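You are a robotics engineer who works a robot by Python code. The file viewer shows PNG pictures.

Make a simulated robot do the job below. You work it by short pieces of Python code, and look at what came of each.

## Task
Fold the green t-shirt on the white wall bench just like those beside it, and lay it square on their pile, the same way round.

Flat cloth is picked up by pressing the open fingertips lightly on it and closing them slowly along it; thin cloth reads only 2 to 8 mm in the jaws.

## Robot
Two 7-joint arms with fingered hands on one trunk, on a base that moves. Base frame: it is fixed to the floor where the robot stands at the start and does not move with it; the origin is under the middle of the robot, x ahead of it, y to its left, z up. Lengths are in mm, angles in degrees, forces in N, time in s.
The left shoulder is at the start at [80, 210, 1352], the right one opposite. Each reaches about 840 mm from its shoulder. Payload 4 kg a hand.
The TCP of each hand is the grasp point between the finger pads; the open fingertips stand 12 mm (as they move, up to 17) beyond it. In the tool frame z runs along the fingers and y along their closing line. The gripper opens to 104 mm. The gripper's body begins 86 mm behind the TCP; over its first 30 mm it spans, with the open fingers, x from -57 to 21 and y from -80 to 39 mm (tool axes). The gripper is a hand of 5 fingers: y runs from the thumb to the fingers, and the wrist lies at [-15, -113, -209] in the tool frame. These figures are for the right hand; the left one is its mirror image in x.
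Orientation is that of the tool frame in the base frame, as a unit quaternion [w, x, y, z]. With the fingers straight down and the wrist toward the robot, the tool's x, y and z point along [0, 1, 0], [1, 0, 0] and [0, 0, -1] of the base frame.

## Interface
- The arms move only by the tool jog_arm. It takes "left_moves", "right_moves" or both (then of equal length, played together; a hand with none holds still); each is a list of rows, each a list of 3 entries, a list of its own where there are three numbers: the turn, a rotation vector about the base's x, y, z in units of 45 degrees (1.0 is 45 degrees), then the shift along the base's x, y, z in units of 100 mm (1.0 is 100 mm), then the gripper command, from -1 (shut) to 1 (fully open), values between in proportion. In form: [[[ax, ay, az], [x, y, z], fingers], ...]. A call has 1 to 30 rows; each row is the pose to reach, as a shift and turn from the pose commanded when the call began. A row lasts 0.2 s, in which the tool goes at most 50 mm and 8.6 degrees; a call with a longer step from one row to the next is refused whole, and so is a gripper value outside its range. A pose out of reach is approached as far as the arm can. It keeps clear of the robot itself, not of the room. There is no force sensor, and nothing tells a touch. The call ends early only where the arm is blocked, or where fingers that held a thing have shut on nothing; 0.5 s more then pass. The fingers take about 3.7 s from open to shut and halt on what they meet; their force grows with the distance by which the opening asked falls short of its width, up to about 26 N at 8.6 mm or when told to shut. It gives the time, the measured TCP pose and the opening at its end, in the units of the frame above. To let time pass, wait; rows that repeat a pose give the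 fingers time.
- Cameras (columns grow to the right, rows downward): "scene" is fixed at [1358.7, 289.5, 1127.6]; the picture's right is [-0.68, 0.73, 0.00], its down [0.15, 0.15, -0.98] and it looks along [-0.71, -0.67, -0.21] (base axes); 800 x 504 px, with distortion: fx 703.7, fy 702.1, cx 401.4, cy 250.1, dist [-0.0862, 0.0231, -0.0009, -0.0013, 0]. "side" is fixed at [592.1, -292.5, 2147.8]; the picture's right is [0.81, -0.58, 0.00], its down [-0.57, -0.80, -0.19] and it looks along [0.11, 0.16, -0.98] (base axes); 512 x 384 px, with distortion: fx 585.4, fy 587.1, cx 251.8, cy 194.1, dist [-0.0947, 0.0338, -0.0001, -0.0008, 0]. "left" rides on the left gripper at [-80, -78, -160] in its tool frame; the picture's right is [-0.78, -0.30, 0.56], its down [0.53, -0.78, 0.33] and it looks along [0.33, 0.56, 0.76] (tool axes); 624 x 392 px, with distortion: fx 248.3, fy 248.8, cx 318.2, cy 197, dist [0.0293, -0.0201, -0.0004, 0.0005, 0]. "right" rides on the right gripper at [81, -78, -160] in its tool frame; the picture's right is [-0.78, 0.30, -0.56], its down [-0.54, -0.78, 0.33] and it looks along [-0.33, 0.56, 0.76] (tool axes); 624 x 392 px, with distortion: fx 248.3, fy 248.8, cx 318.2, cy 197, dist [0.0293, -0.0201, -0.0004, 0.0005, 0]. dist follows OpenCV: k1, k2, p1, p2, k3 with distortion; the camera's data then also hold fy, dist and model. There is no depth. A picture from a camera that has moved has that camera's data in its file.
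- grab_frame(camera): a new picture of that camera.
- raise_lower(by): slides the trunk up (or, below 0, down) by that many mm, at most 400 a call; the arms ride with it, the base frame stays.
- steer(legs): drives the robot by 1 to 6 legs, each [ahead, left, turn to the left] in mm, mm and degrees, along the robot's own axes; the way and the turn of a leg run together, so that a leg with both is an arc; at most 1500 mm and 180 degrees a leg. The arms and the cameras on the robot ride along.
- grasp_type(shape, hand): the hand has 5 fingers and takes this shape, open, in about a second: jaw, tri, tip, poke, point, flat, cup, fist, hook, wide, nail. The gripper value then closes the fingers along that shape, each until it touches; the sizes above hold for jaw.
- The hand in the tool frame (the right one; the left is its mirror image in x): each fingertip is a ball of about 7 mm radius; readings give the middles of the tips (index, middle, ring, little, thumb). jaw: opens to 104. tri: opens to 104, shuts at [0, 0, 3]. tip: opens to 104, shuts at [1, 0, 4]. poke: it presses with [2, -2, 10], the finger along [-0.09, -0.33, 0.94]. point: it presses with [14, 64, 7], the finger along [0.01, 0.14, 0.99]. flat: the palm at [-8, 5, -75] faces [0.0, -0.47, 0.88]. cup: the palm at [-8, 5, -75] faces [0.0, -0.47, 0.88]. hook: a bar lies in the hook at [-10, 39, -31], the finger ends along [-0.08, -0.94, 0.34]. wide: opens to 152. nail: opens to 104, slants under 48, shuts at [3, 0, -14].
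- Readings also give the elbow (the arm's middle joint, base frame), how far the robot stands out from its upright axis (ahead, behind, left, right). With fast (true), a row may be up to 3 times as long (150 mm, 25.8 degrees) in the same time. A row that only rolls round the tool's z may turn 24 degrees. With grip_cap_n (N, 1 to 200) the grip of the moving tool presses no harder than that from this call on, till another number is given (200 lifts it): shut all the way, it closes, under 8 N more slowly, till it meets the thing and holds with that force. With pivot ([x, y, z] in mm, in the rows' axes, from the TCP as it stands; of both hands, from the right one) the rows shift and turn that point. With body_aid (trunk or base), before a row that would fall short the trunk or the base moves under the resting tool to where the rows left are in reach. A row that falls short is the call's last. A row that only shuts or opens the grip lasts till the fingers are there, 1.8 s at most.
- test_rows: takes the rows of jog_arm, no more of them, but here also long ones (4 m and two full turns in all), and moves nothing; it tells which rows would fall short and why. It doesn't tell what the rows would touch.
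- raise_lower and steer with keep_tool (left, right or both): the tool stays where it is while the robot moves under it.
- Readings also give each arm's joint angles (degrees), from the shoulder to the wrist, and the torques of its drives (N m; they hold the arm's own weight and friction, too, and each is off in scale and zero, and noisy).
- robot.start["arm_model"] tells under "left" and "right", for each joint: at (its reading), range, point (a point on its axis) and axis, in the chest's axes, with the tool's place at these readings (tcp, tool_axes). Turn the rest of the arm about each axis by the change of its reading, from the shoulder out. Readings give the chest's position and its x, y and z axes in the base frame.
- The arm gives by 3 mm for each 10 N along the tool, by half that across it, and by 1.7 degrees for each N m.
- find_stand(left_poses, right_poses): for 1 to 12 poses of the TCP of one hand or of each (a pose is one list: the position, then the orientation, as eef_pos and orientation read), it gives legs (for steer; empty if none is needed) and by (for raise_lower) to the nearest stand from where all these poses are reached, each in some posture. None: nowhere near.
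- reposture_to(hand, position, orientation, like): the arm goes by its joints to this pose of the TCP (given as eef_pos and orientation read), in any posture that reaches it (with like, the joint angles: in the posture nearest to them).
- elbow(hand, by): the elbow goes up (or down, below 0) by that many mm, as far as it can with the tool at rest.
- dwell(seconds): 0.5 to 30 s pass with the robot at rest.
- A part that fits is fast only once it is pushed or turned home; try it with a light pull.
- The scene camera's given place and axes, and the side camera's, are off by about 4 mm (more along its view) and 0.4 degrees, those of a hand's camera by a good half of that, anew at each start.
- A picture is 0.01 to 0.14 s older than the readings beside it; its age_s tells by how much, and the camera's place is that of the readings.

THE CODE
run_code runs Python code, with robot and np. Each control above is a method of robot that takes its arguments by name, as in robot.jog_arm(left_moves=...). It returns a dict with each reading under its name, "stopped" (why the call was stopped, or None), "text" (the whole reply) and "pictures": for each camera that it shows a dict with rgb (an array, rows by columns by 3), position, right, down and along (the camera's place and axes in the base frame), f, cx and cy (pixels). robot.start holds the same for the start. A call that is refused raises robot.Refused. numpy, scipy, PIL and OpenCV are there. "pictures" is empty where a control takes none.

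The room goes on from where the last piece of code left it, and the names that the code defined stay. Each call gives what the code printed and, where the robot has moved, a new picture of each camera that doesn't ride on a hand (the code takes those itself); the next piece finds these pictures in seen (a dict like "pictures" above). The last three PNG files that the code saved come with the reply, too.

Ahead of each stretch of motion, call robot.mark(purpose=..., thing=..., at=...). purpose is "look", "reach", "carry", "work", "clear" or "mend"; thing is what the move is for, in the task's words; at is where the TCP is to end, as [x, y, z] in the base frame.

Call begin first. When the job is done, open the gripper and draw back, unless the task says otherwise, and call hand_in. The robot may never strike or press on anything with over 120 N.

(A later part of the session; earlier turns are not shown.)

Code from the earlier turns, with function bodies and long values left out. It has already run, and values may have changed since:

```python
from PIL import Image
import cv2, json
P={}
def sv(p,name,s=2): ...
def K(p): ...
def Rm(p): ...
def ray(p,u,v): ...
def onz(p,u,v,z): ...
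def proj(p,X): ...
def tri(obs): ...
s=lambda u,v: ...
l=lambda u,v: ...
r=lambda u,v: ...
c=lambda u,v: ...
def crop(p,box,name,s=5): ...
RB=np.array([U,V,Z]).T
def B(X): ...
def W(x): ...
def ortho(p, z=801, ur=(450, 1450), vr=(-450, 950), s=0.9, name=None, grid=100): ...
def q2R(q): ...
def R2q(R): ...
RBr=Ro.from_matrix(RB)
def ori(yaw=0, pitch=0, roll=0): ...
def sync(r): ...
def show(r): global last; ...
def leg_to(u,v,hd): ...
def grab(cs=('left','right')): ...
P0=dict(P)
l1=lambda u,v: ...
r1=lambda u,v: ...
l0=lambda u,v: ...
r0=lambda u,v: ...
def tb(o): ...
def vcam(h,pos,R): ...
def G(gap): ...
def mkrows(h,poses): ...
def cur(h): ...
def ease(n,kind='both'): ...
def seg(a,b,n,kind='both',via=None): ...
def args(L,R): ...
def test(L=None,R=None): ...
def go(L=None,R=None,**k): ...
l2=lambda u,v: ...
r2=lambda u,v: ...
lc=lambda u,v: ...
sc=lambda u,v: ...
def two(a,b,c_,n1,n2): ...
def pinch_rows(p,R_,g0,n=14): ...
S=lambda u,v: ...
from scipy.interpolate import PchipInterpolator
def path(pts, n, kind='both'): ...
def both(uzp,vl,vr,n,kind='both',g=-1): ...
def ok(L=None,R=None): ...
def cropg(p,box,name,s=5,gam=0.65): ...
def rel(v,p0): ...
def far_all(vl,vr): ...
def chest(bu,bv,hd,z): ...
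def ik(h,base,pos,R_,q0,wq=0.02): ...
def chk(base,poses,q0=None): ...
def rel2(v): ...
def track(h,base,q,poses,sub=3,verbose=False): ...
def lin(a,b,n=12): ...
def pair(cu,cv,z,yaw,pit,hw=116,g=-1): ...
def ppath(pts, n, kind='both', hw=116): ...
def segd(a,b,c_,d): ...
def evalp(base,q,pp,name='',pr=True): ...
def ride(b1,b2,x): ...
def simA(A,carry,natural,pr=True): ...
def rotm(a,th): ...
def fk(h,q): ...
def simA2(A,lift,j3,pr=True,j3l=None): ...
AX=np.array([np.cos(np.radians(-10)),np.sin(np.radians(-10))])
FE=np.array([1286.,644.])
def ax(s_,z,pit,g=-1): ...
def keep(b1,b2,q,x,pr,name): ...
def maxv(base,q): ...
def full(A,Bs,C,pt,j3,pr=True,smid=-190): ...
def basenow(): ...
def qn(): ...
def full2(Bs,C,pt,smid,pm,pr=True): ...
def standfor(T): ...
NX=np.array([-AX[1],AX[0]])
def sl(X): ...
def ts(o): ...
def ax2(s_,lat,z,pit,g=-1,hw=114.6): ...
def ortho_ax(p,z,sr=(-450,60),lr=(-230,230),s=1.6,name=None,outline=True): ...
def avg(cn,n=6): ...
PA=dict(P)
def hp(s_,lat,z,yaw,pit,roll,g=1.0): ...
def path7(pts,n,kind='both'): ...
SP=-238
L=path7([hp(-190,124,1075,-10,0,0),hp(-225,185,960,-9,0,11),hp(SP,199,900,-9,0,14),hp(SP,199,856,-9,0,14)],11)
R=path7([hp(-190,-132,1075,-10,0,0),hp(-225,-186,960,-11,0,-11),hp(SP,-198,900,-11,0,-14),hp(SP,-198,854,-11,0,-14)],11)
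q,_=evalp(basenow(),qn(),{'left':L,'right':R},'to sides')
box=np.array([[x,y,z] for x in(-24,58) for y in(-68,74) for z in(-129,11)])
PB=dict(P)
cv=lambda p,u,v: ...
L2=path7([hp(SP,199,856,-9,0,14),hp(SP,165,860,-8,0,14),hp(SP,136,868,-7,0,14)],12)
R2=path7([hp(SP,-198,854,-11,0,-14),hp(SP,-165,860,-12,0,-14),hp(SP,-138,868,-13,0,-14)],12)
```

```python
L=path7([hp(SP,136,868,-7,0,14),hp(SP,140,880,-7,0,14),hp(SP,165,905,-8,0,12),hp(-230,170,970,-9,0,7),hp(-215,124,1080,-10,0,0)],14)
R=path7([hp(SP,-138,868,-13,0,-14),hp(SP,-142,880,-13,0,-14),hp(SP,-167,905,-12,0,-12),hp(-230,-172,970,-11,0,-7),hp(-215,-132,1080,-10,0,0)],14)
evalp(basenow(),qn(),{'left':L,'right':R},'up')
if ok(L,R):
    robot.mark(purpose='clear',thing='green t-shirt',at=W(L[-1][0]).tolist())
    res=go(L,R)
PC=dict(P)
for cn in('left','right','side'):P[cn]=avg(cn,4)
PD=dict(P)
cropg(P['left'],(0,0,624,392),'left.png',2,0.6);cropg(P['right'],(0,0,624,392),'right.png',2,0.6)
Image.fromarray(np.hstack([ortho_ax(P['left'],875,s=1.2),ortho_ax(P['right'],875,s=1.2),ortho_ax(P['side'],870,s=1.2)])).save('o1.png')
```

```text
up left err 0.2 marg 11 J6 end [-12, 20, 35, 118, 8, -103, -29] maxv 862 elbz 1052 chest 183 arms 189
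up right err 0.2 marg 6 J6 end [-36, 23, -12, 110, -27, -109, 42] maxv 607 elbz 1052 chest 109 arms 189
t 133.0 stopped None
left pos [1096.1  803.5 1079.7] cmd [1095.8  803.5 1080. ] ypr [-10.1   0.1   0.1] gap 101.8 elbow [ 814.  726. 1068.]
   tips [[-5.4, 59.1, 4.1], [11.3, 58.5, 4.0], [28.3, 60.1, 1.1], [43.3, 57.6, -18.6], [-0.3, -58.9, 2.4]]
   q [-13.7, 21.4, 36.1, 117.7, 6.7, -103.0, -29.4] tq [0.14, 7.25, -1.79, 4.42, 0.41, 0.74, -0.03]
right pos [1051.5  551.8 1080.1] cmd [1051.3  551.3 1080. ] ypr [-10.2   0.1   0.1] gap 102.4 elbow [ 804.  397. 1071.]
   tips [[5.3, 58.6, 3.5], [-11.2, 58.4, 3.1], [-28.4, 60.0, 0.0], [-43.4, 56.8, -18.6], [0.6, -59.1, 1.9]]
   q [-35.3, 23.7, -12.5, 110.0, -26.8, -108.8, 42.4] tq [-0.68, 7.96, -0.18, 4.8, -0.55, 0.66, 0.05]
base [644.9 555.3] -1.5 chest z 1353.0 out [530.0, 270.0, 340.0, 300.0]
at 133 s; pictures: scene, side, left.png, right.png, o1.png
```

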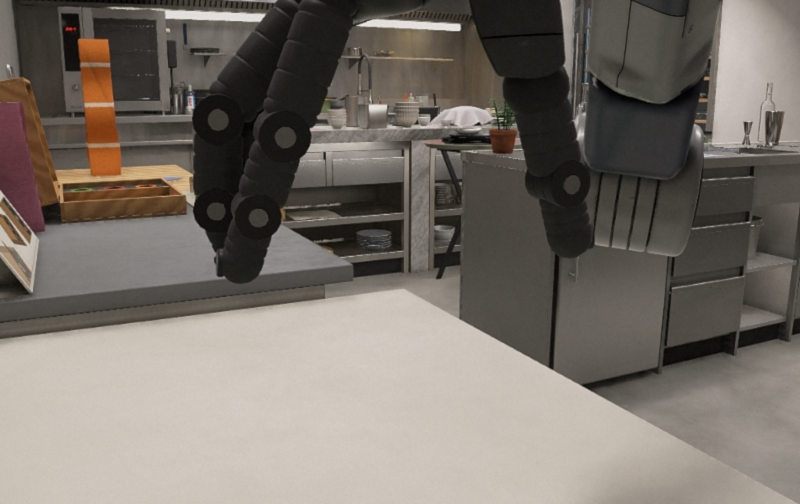

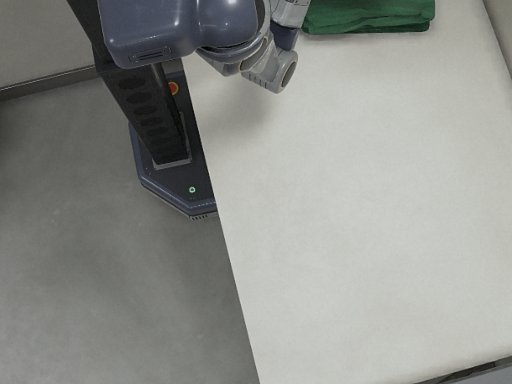

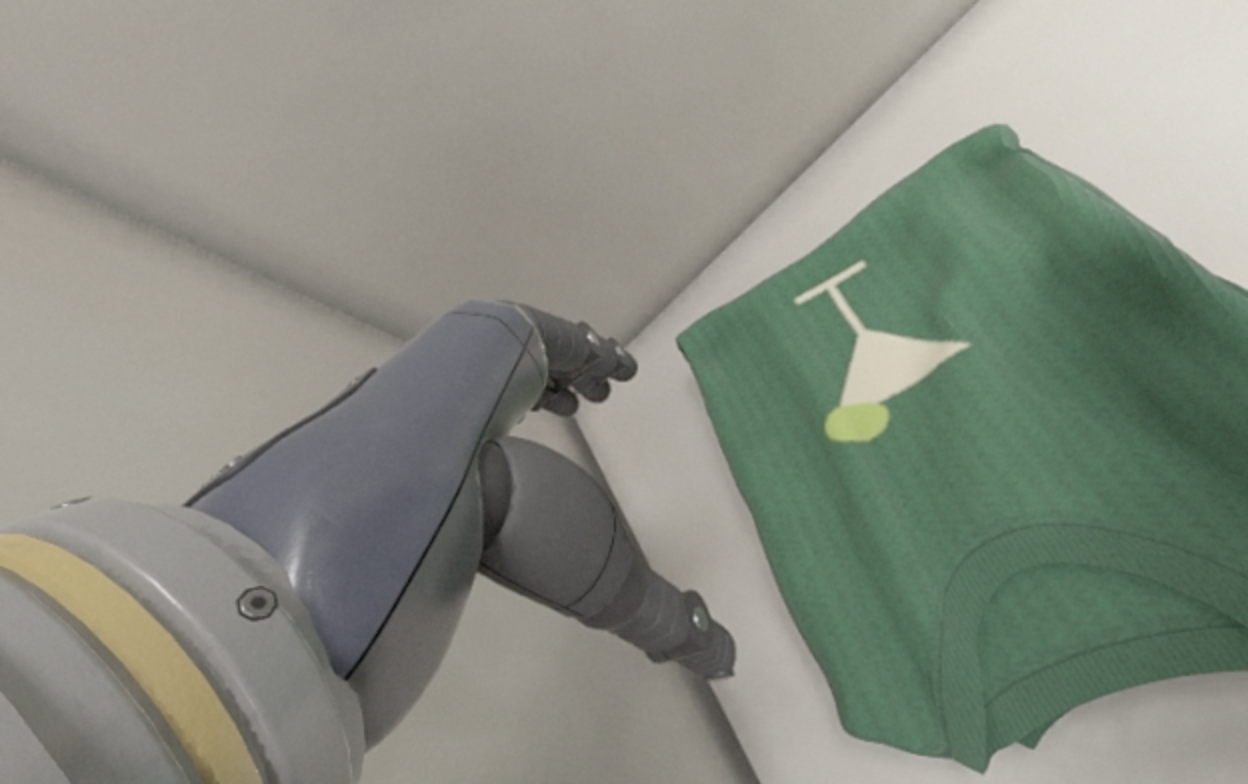

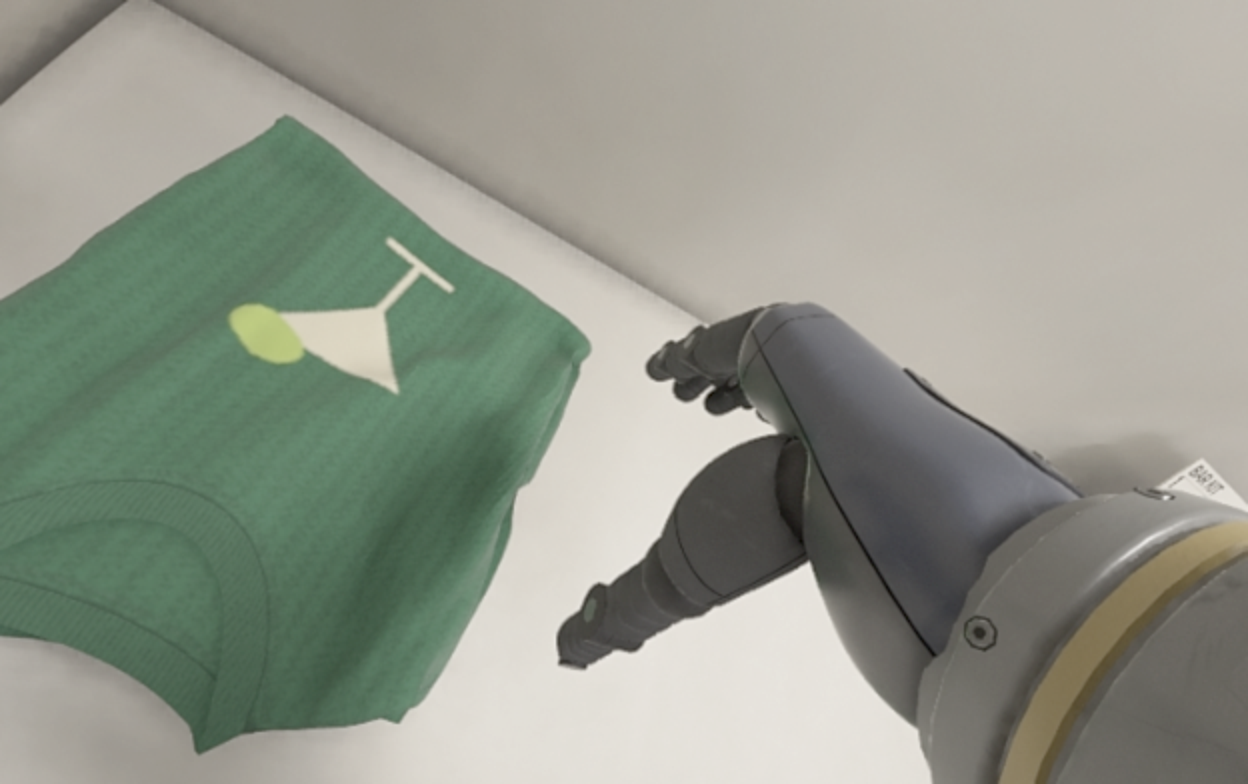

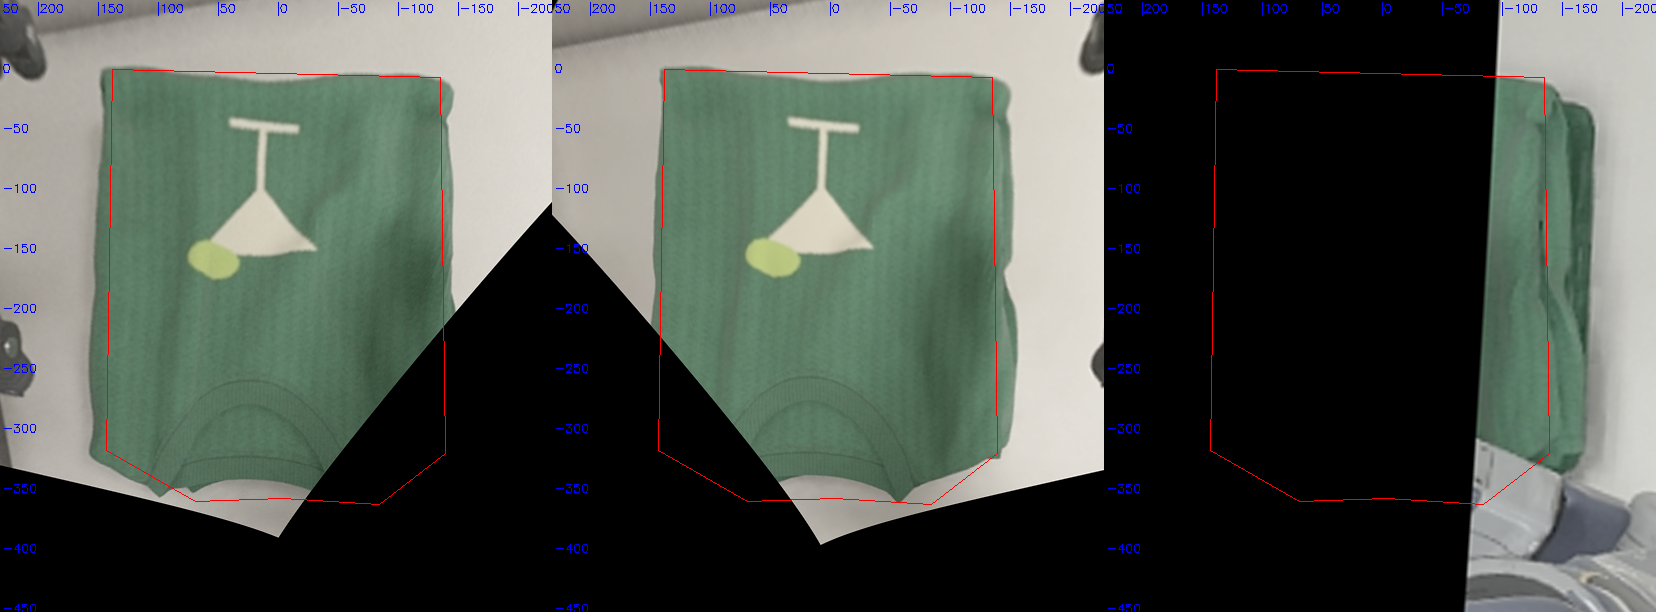

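```python
from scipy.ndimage import gaussian_filter, uniform_filter
PL=avg('left',12);PR=avg('right',12)
def samp(p,z,dl=0,ds=0):
    ss=np.arange(10,-370,-1.);ls=np.arange(170,-170,-1.);ll,sg=np.meshgrid(ls,ss)
    uv=FE+(sg.reshape(-1,1)+ds)*AX+(ll.reshape(-1,1)+dl)*NX
    q=proj(p,np.c_[uv,np.full(len(uv),z)]@RB.T).astype(np.float32)
    g=np.log(p['rgb'][...,1].astype(np.float32)+5)
    im=cv2.remap(g,q[:,0].reshape(ll.shape),q[:,1].reshape(ll.shape),cv2.INTER_CUBIC,borderMode=cv2.BORDER_CONSTANT,borderValue=float('nan'))
    m=np.isfinite(im);im=np.where(m,im,np.nanmean(im));return gaussian_filter(im,1.0)-gaussian_filter(im,5),m
zs=np.arange(845,925,2.5);best=None
for ds in(-2,-1,0,1,2):
    sc_=[]
    for z in zs:
        a,ma=samp(PL,z,3.5,-ds/2);b,mb=samp(PR,z,-3.5,ds/2)
        n=gaussian_filter(a*b,8)/np.sqrt(gaussian_filter(a*a,8)*gaussian_filter(b*b,8)+1e-12);sc_.append(np.where(ma&mb,n,-1))
    sc_=np.array(sc_);v=np.mean(sc_.max(0)[20:250,50:290]);print(ds,round(v,3))
    if best is None or v>best[0]:best=(v,sc_)
H=zs[best[1].argmax(0)];Cf=best[1].max(0)
print('lat  ',list(range(140,-141,-20)))
for s_ in range(-20,-330,-30):
    print('%5d'%s_,[int(H[10-s_,170-l_]) if Cf[10-s_,170-l_]>0.45 else 0 for l_ in range(140,-141,-20)])
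cropg(avg('side',6),(270,0,450,60),'c1.png',8,0.5)
```

```text
-2 0.691
-1 0.769
0 0.844
1 0.889
2 0.878
lat   [140, 120, 100, 80, 60, 40, 20, 0, -20, -40, -60, -80, -100, -120, -140]
  -20 [875, 877, 885, 905, 912, 915, 912, 882, 882, 885, 887, 892, 920, 897, 890]
  -50 [882, 882, 875, 922, 885, 882, 875, 875, 875, 877, 882, 890, 885, 885, 875]
  -80 [885, 885, 872, 877, 882, 875, 872, 872, 872, 877, 885, 892, 887, 0, 877]
 -110 [882, 885, 875, 877, 882, 875, 875, 875, 875, 882, 890, 892, 892, 0, 877]
 -140 [880, 882, 875, 882, 885, 880, 872, 880, 880, 885, 882, 882, 892, 845, 877]
 -170 [877, 882, 875, 882, 880, 877, 875, 885, 890, 885, 877, 880, 890, 895, 890]
 -200 [875, 882, 877, 882, 885, 875, 880, 887, 887, 882, 877, 885, 892, 0, 0]
 -230 [0, 882, 877, 885, 880, 877, 882, 887, 885, 882, 880, 887, 0, 0, 0]
 -260 [0, 0, 877, 885, 882, 885, 922, 860, 875, 877, 877, 882, 0, 0, 0]
 -290 [0, 0, 0, 0, 877, 872, 870, 865, 865, 870, 0, 0, 0, 0, 0]
 -320 [0, 0, 0, 0, 0, 0, 917, 0, 0, 870, 0, 0, 0, 0, 0]
at 133 s; pictures: c1.png
```

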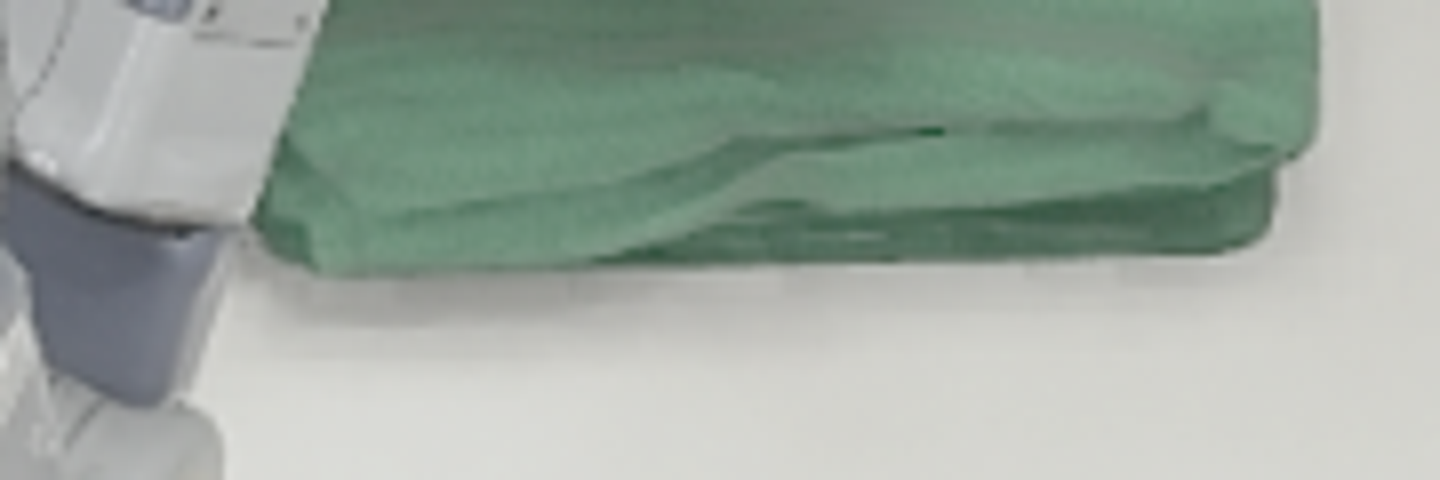

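```python
robot.mark(purpose='clear',thing='green t-shirt',at=W([770,812,1080]).tolist())
res=robot.steer(legs=[[-325,0,0]]);sync(res);show(res)
for cn in('left','right','side'):P[cn]=avg(cn,6)
cropg(P['left'],(250,0,560,260),'left.png',4,0.6);cropg(P['right'],(70,0,380,260),'right.png',4,0.6)
a=(255*(P0['side']['rgb'][:60,270:450]/255.)**.5).astype(np.uint8);b=(255*(P['side']['rgb'][:60,270:450]/255.)**.5).astype(np.uint8)
sv(np.vstack([a,b]),'c1.png',7)
```

```text
t 135.8 stopped None
left pos [ 767.9  812.3 1079.7] cmd [ 767.9  812.3 1079.7] ypr [-10.    0.1   0.1] gap 101.8 elbow [ 487.  734. 1068.]
   tips [[-5.4, 59.1, 4.1], [11.3, 58.5, 4.0], [28.3, 60.1, 1.1], [43.3, 57.6, -18.6], [-0.3, -58.9, 2.4]]
   q [-13.7, 21.4, 36.1, 117.7, 6.8, -103.1, -29.5] tq [0.04, 7.47, -1.85, 4.05, 0.32, 0.93, -0.08]
right pos [ 724.5  560.4 1079.9] cmd [ 724.5  560.4 1079.9] ypr [-10.    0.2   0.1] gap 102.4 elbow [ 477.  404. 1071.]
   tips [[5.3, 58.6, 3.5], [-11.2, 58.4, 3.1], [-28.4, 60.0, 0.0], [-43.4, 56.8, -18.6], [0.6, -59.1, 1.9]]
   q [-35.3, 23.7, -12.5, 109.8, -26.8, -108.7, 42.4] tq [0.15, 8.32, 0.19, 4.3, -0.47, 0.79, 0.0]
base [317.7 563.9] -1.4 chest z 1353.1 out [530.0, 270.0, 340.0, 300.0]
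at 136 s; pictures: scene, side, left.png, right.png, c1.png
```

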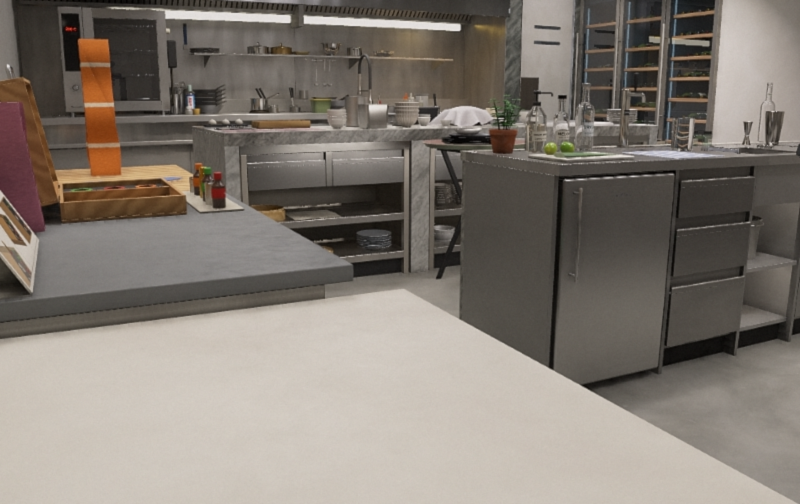

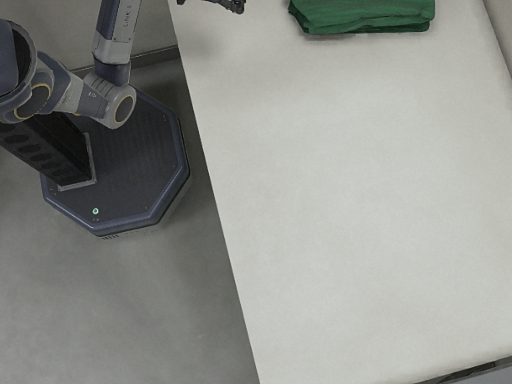

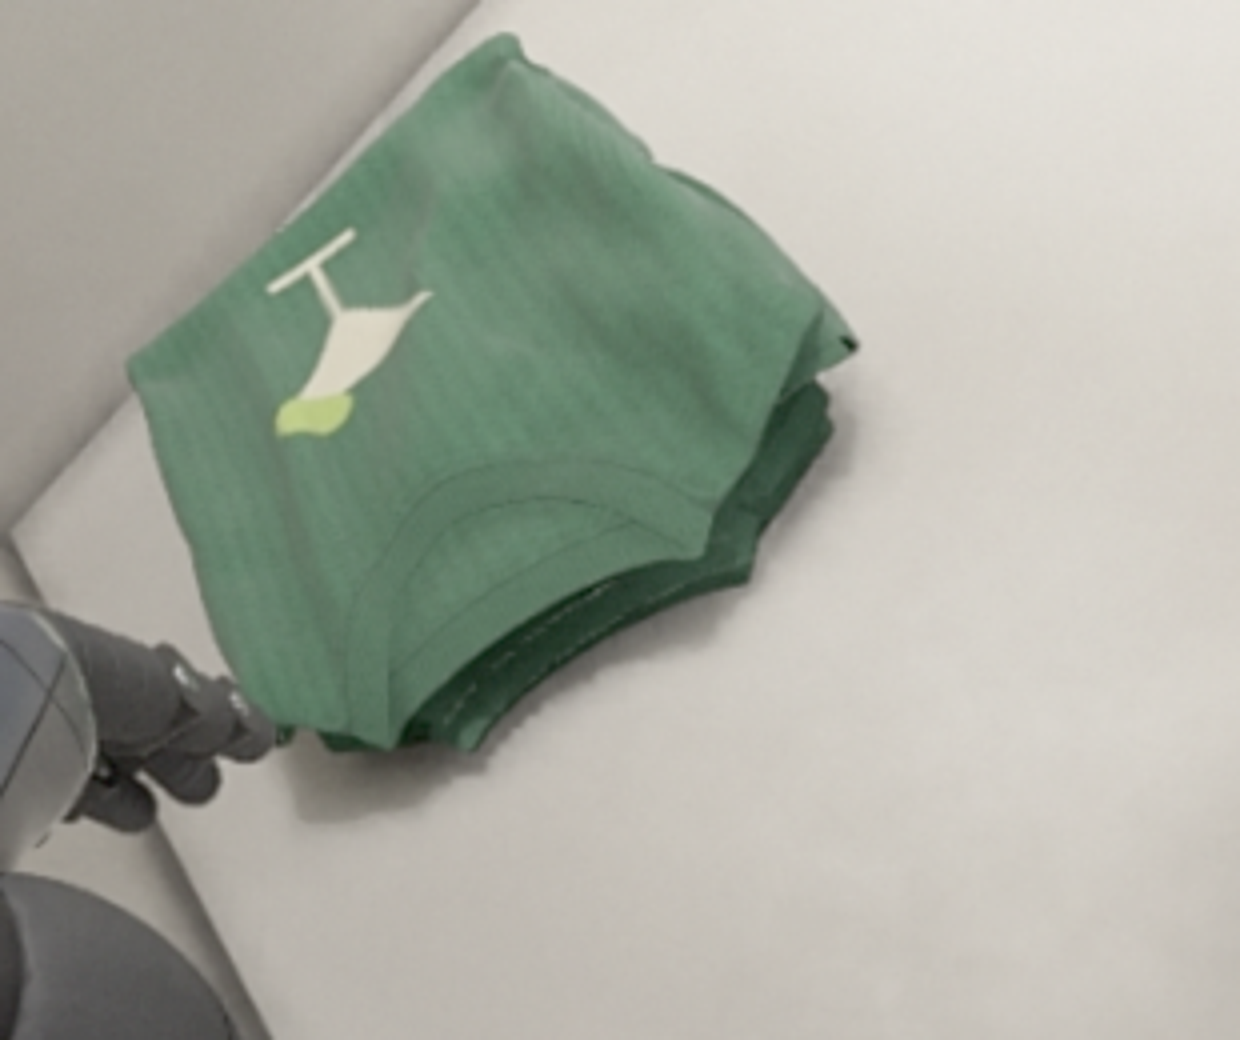

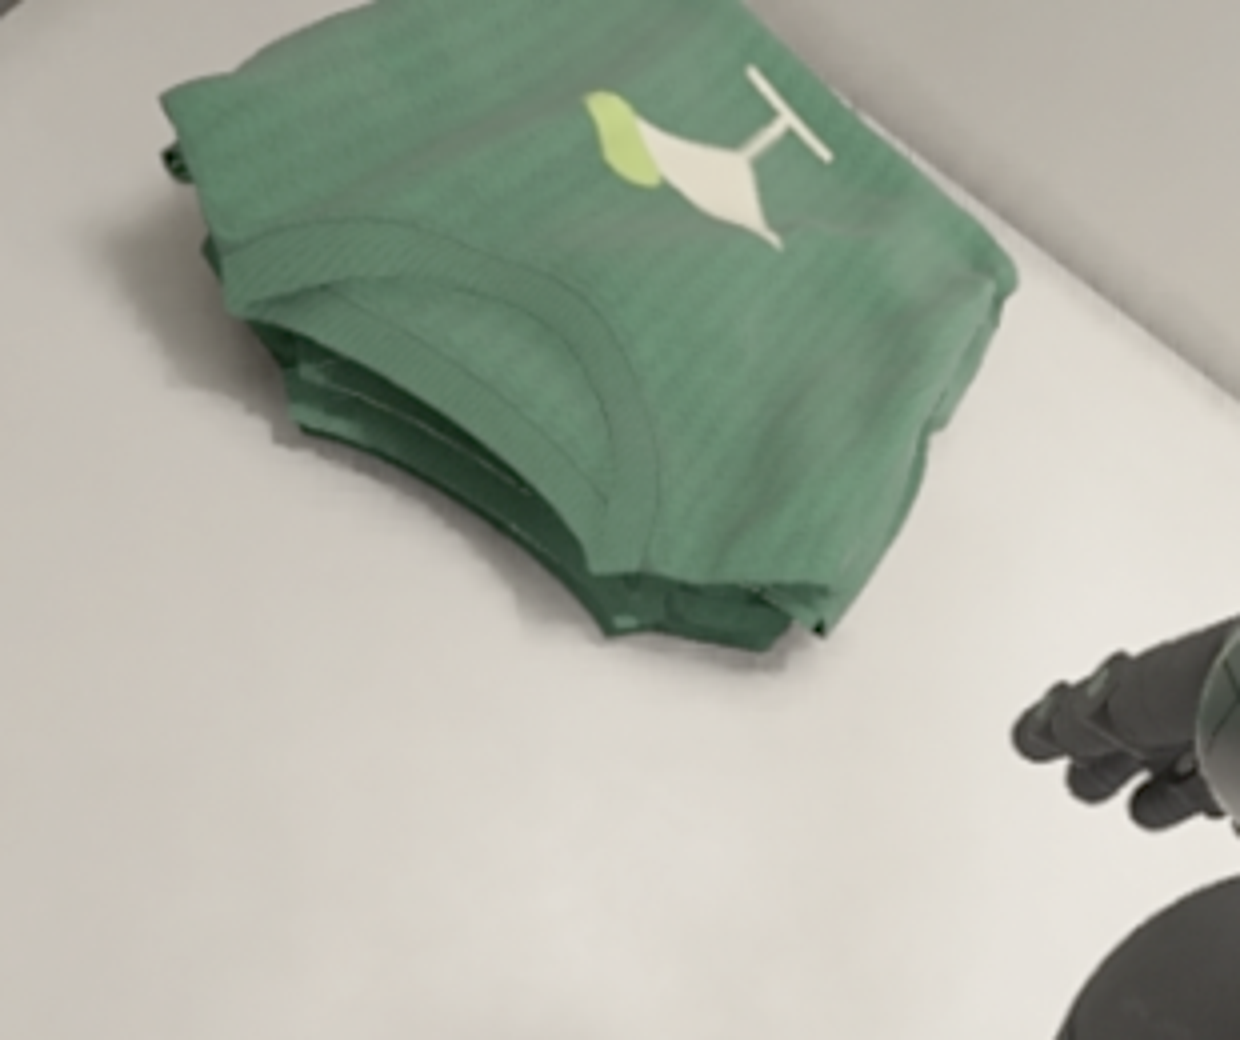

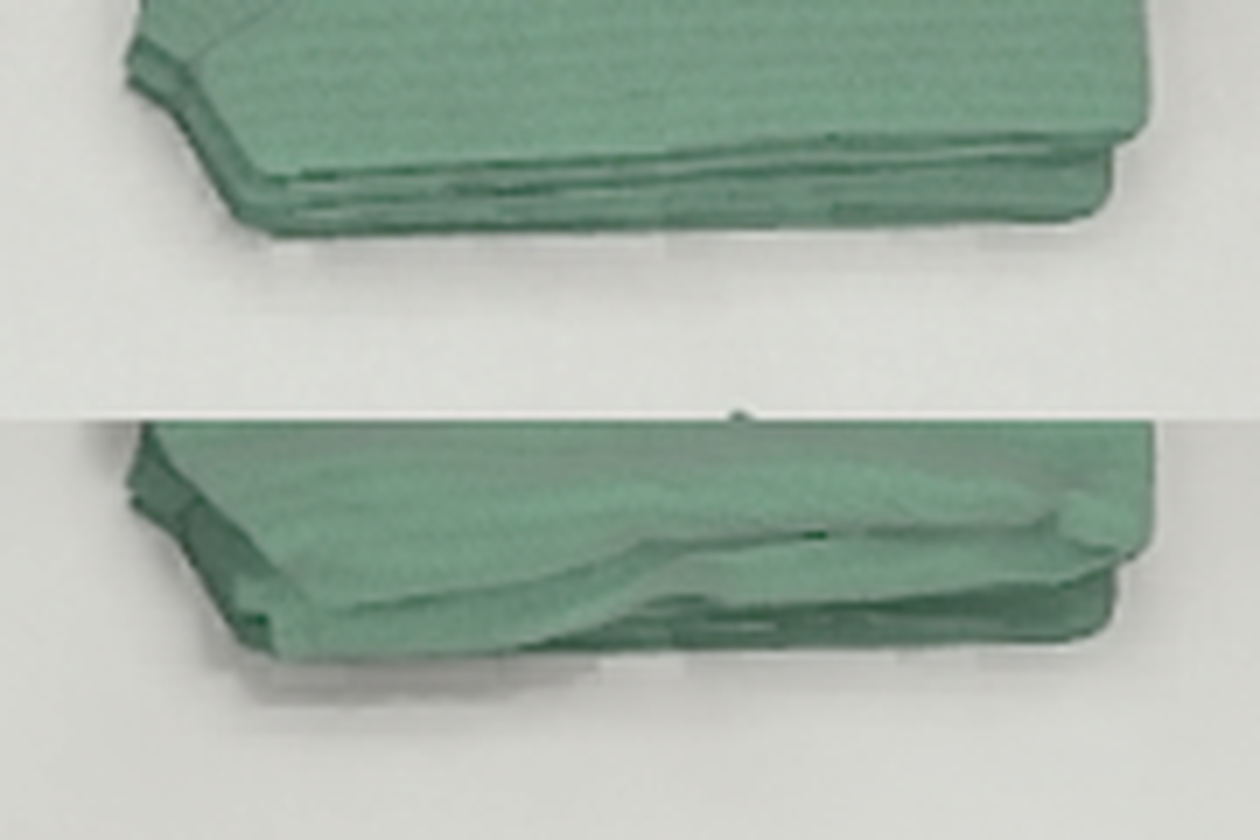

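Request:
hand_in()

```text
Handed in.
```

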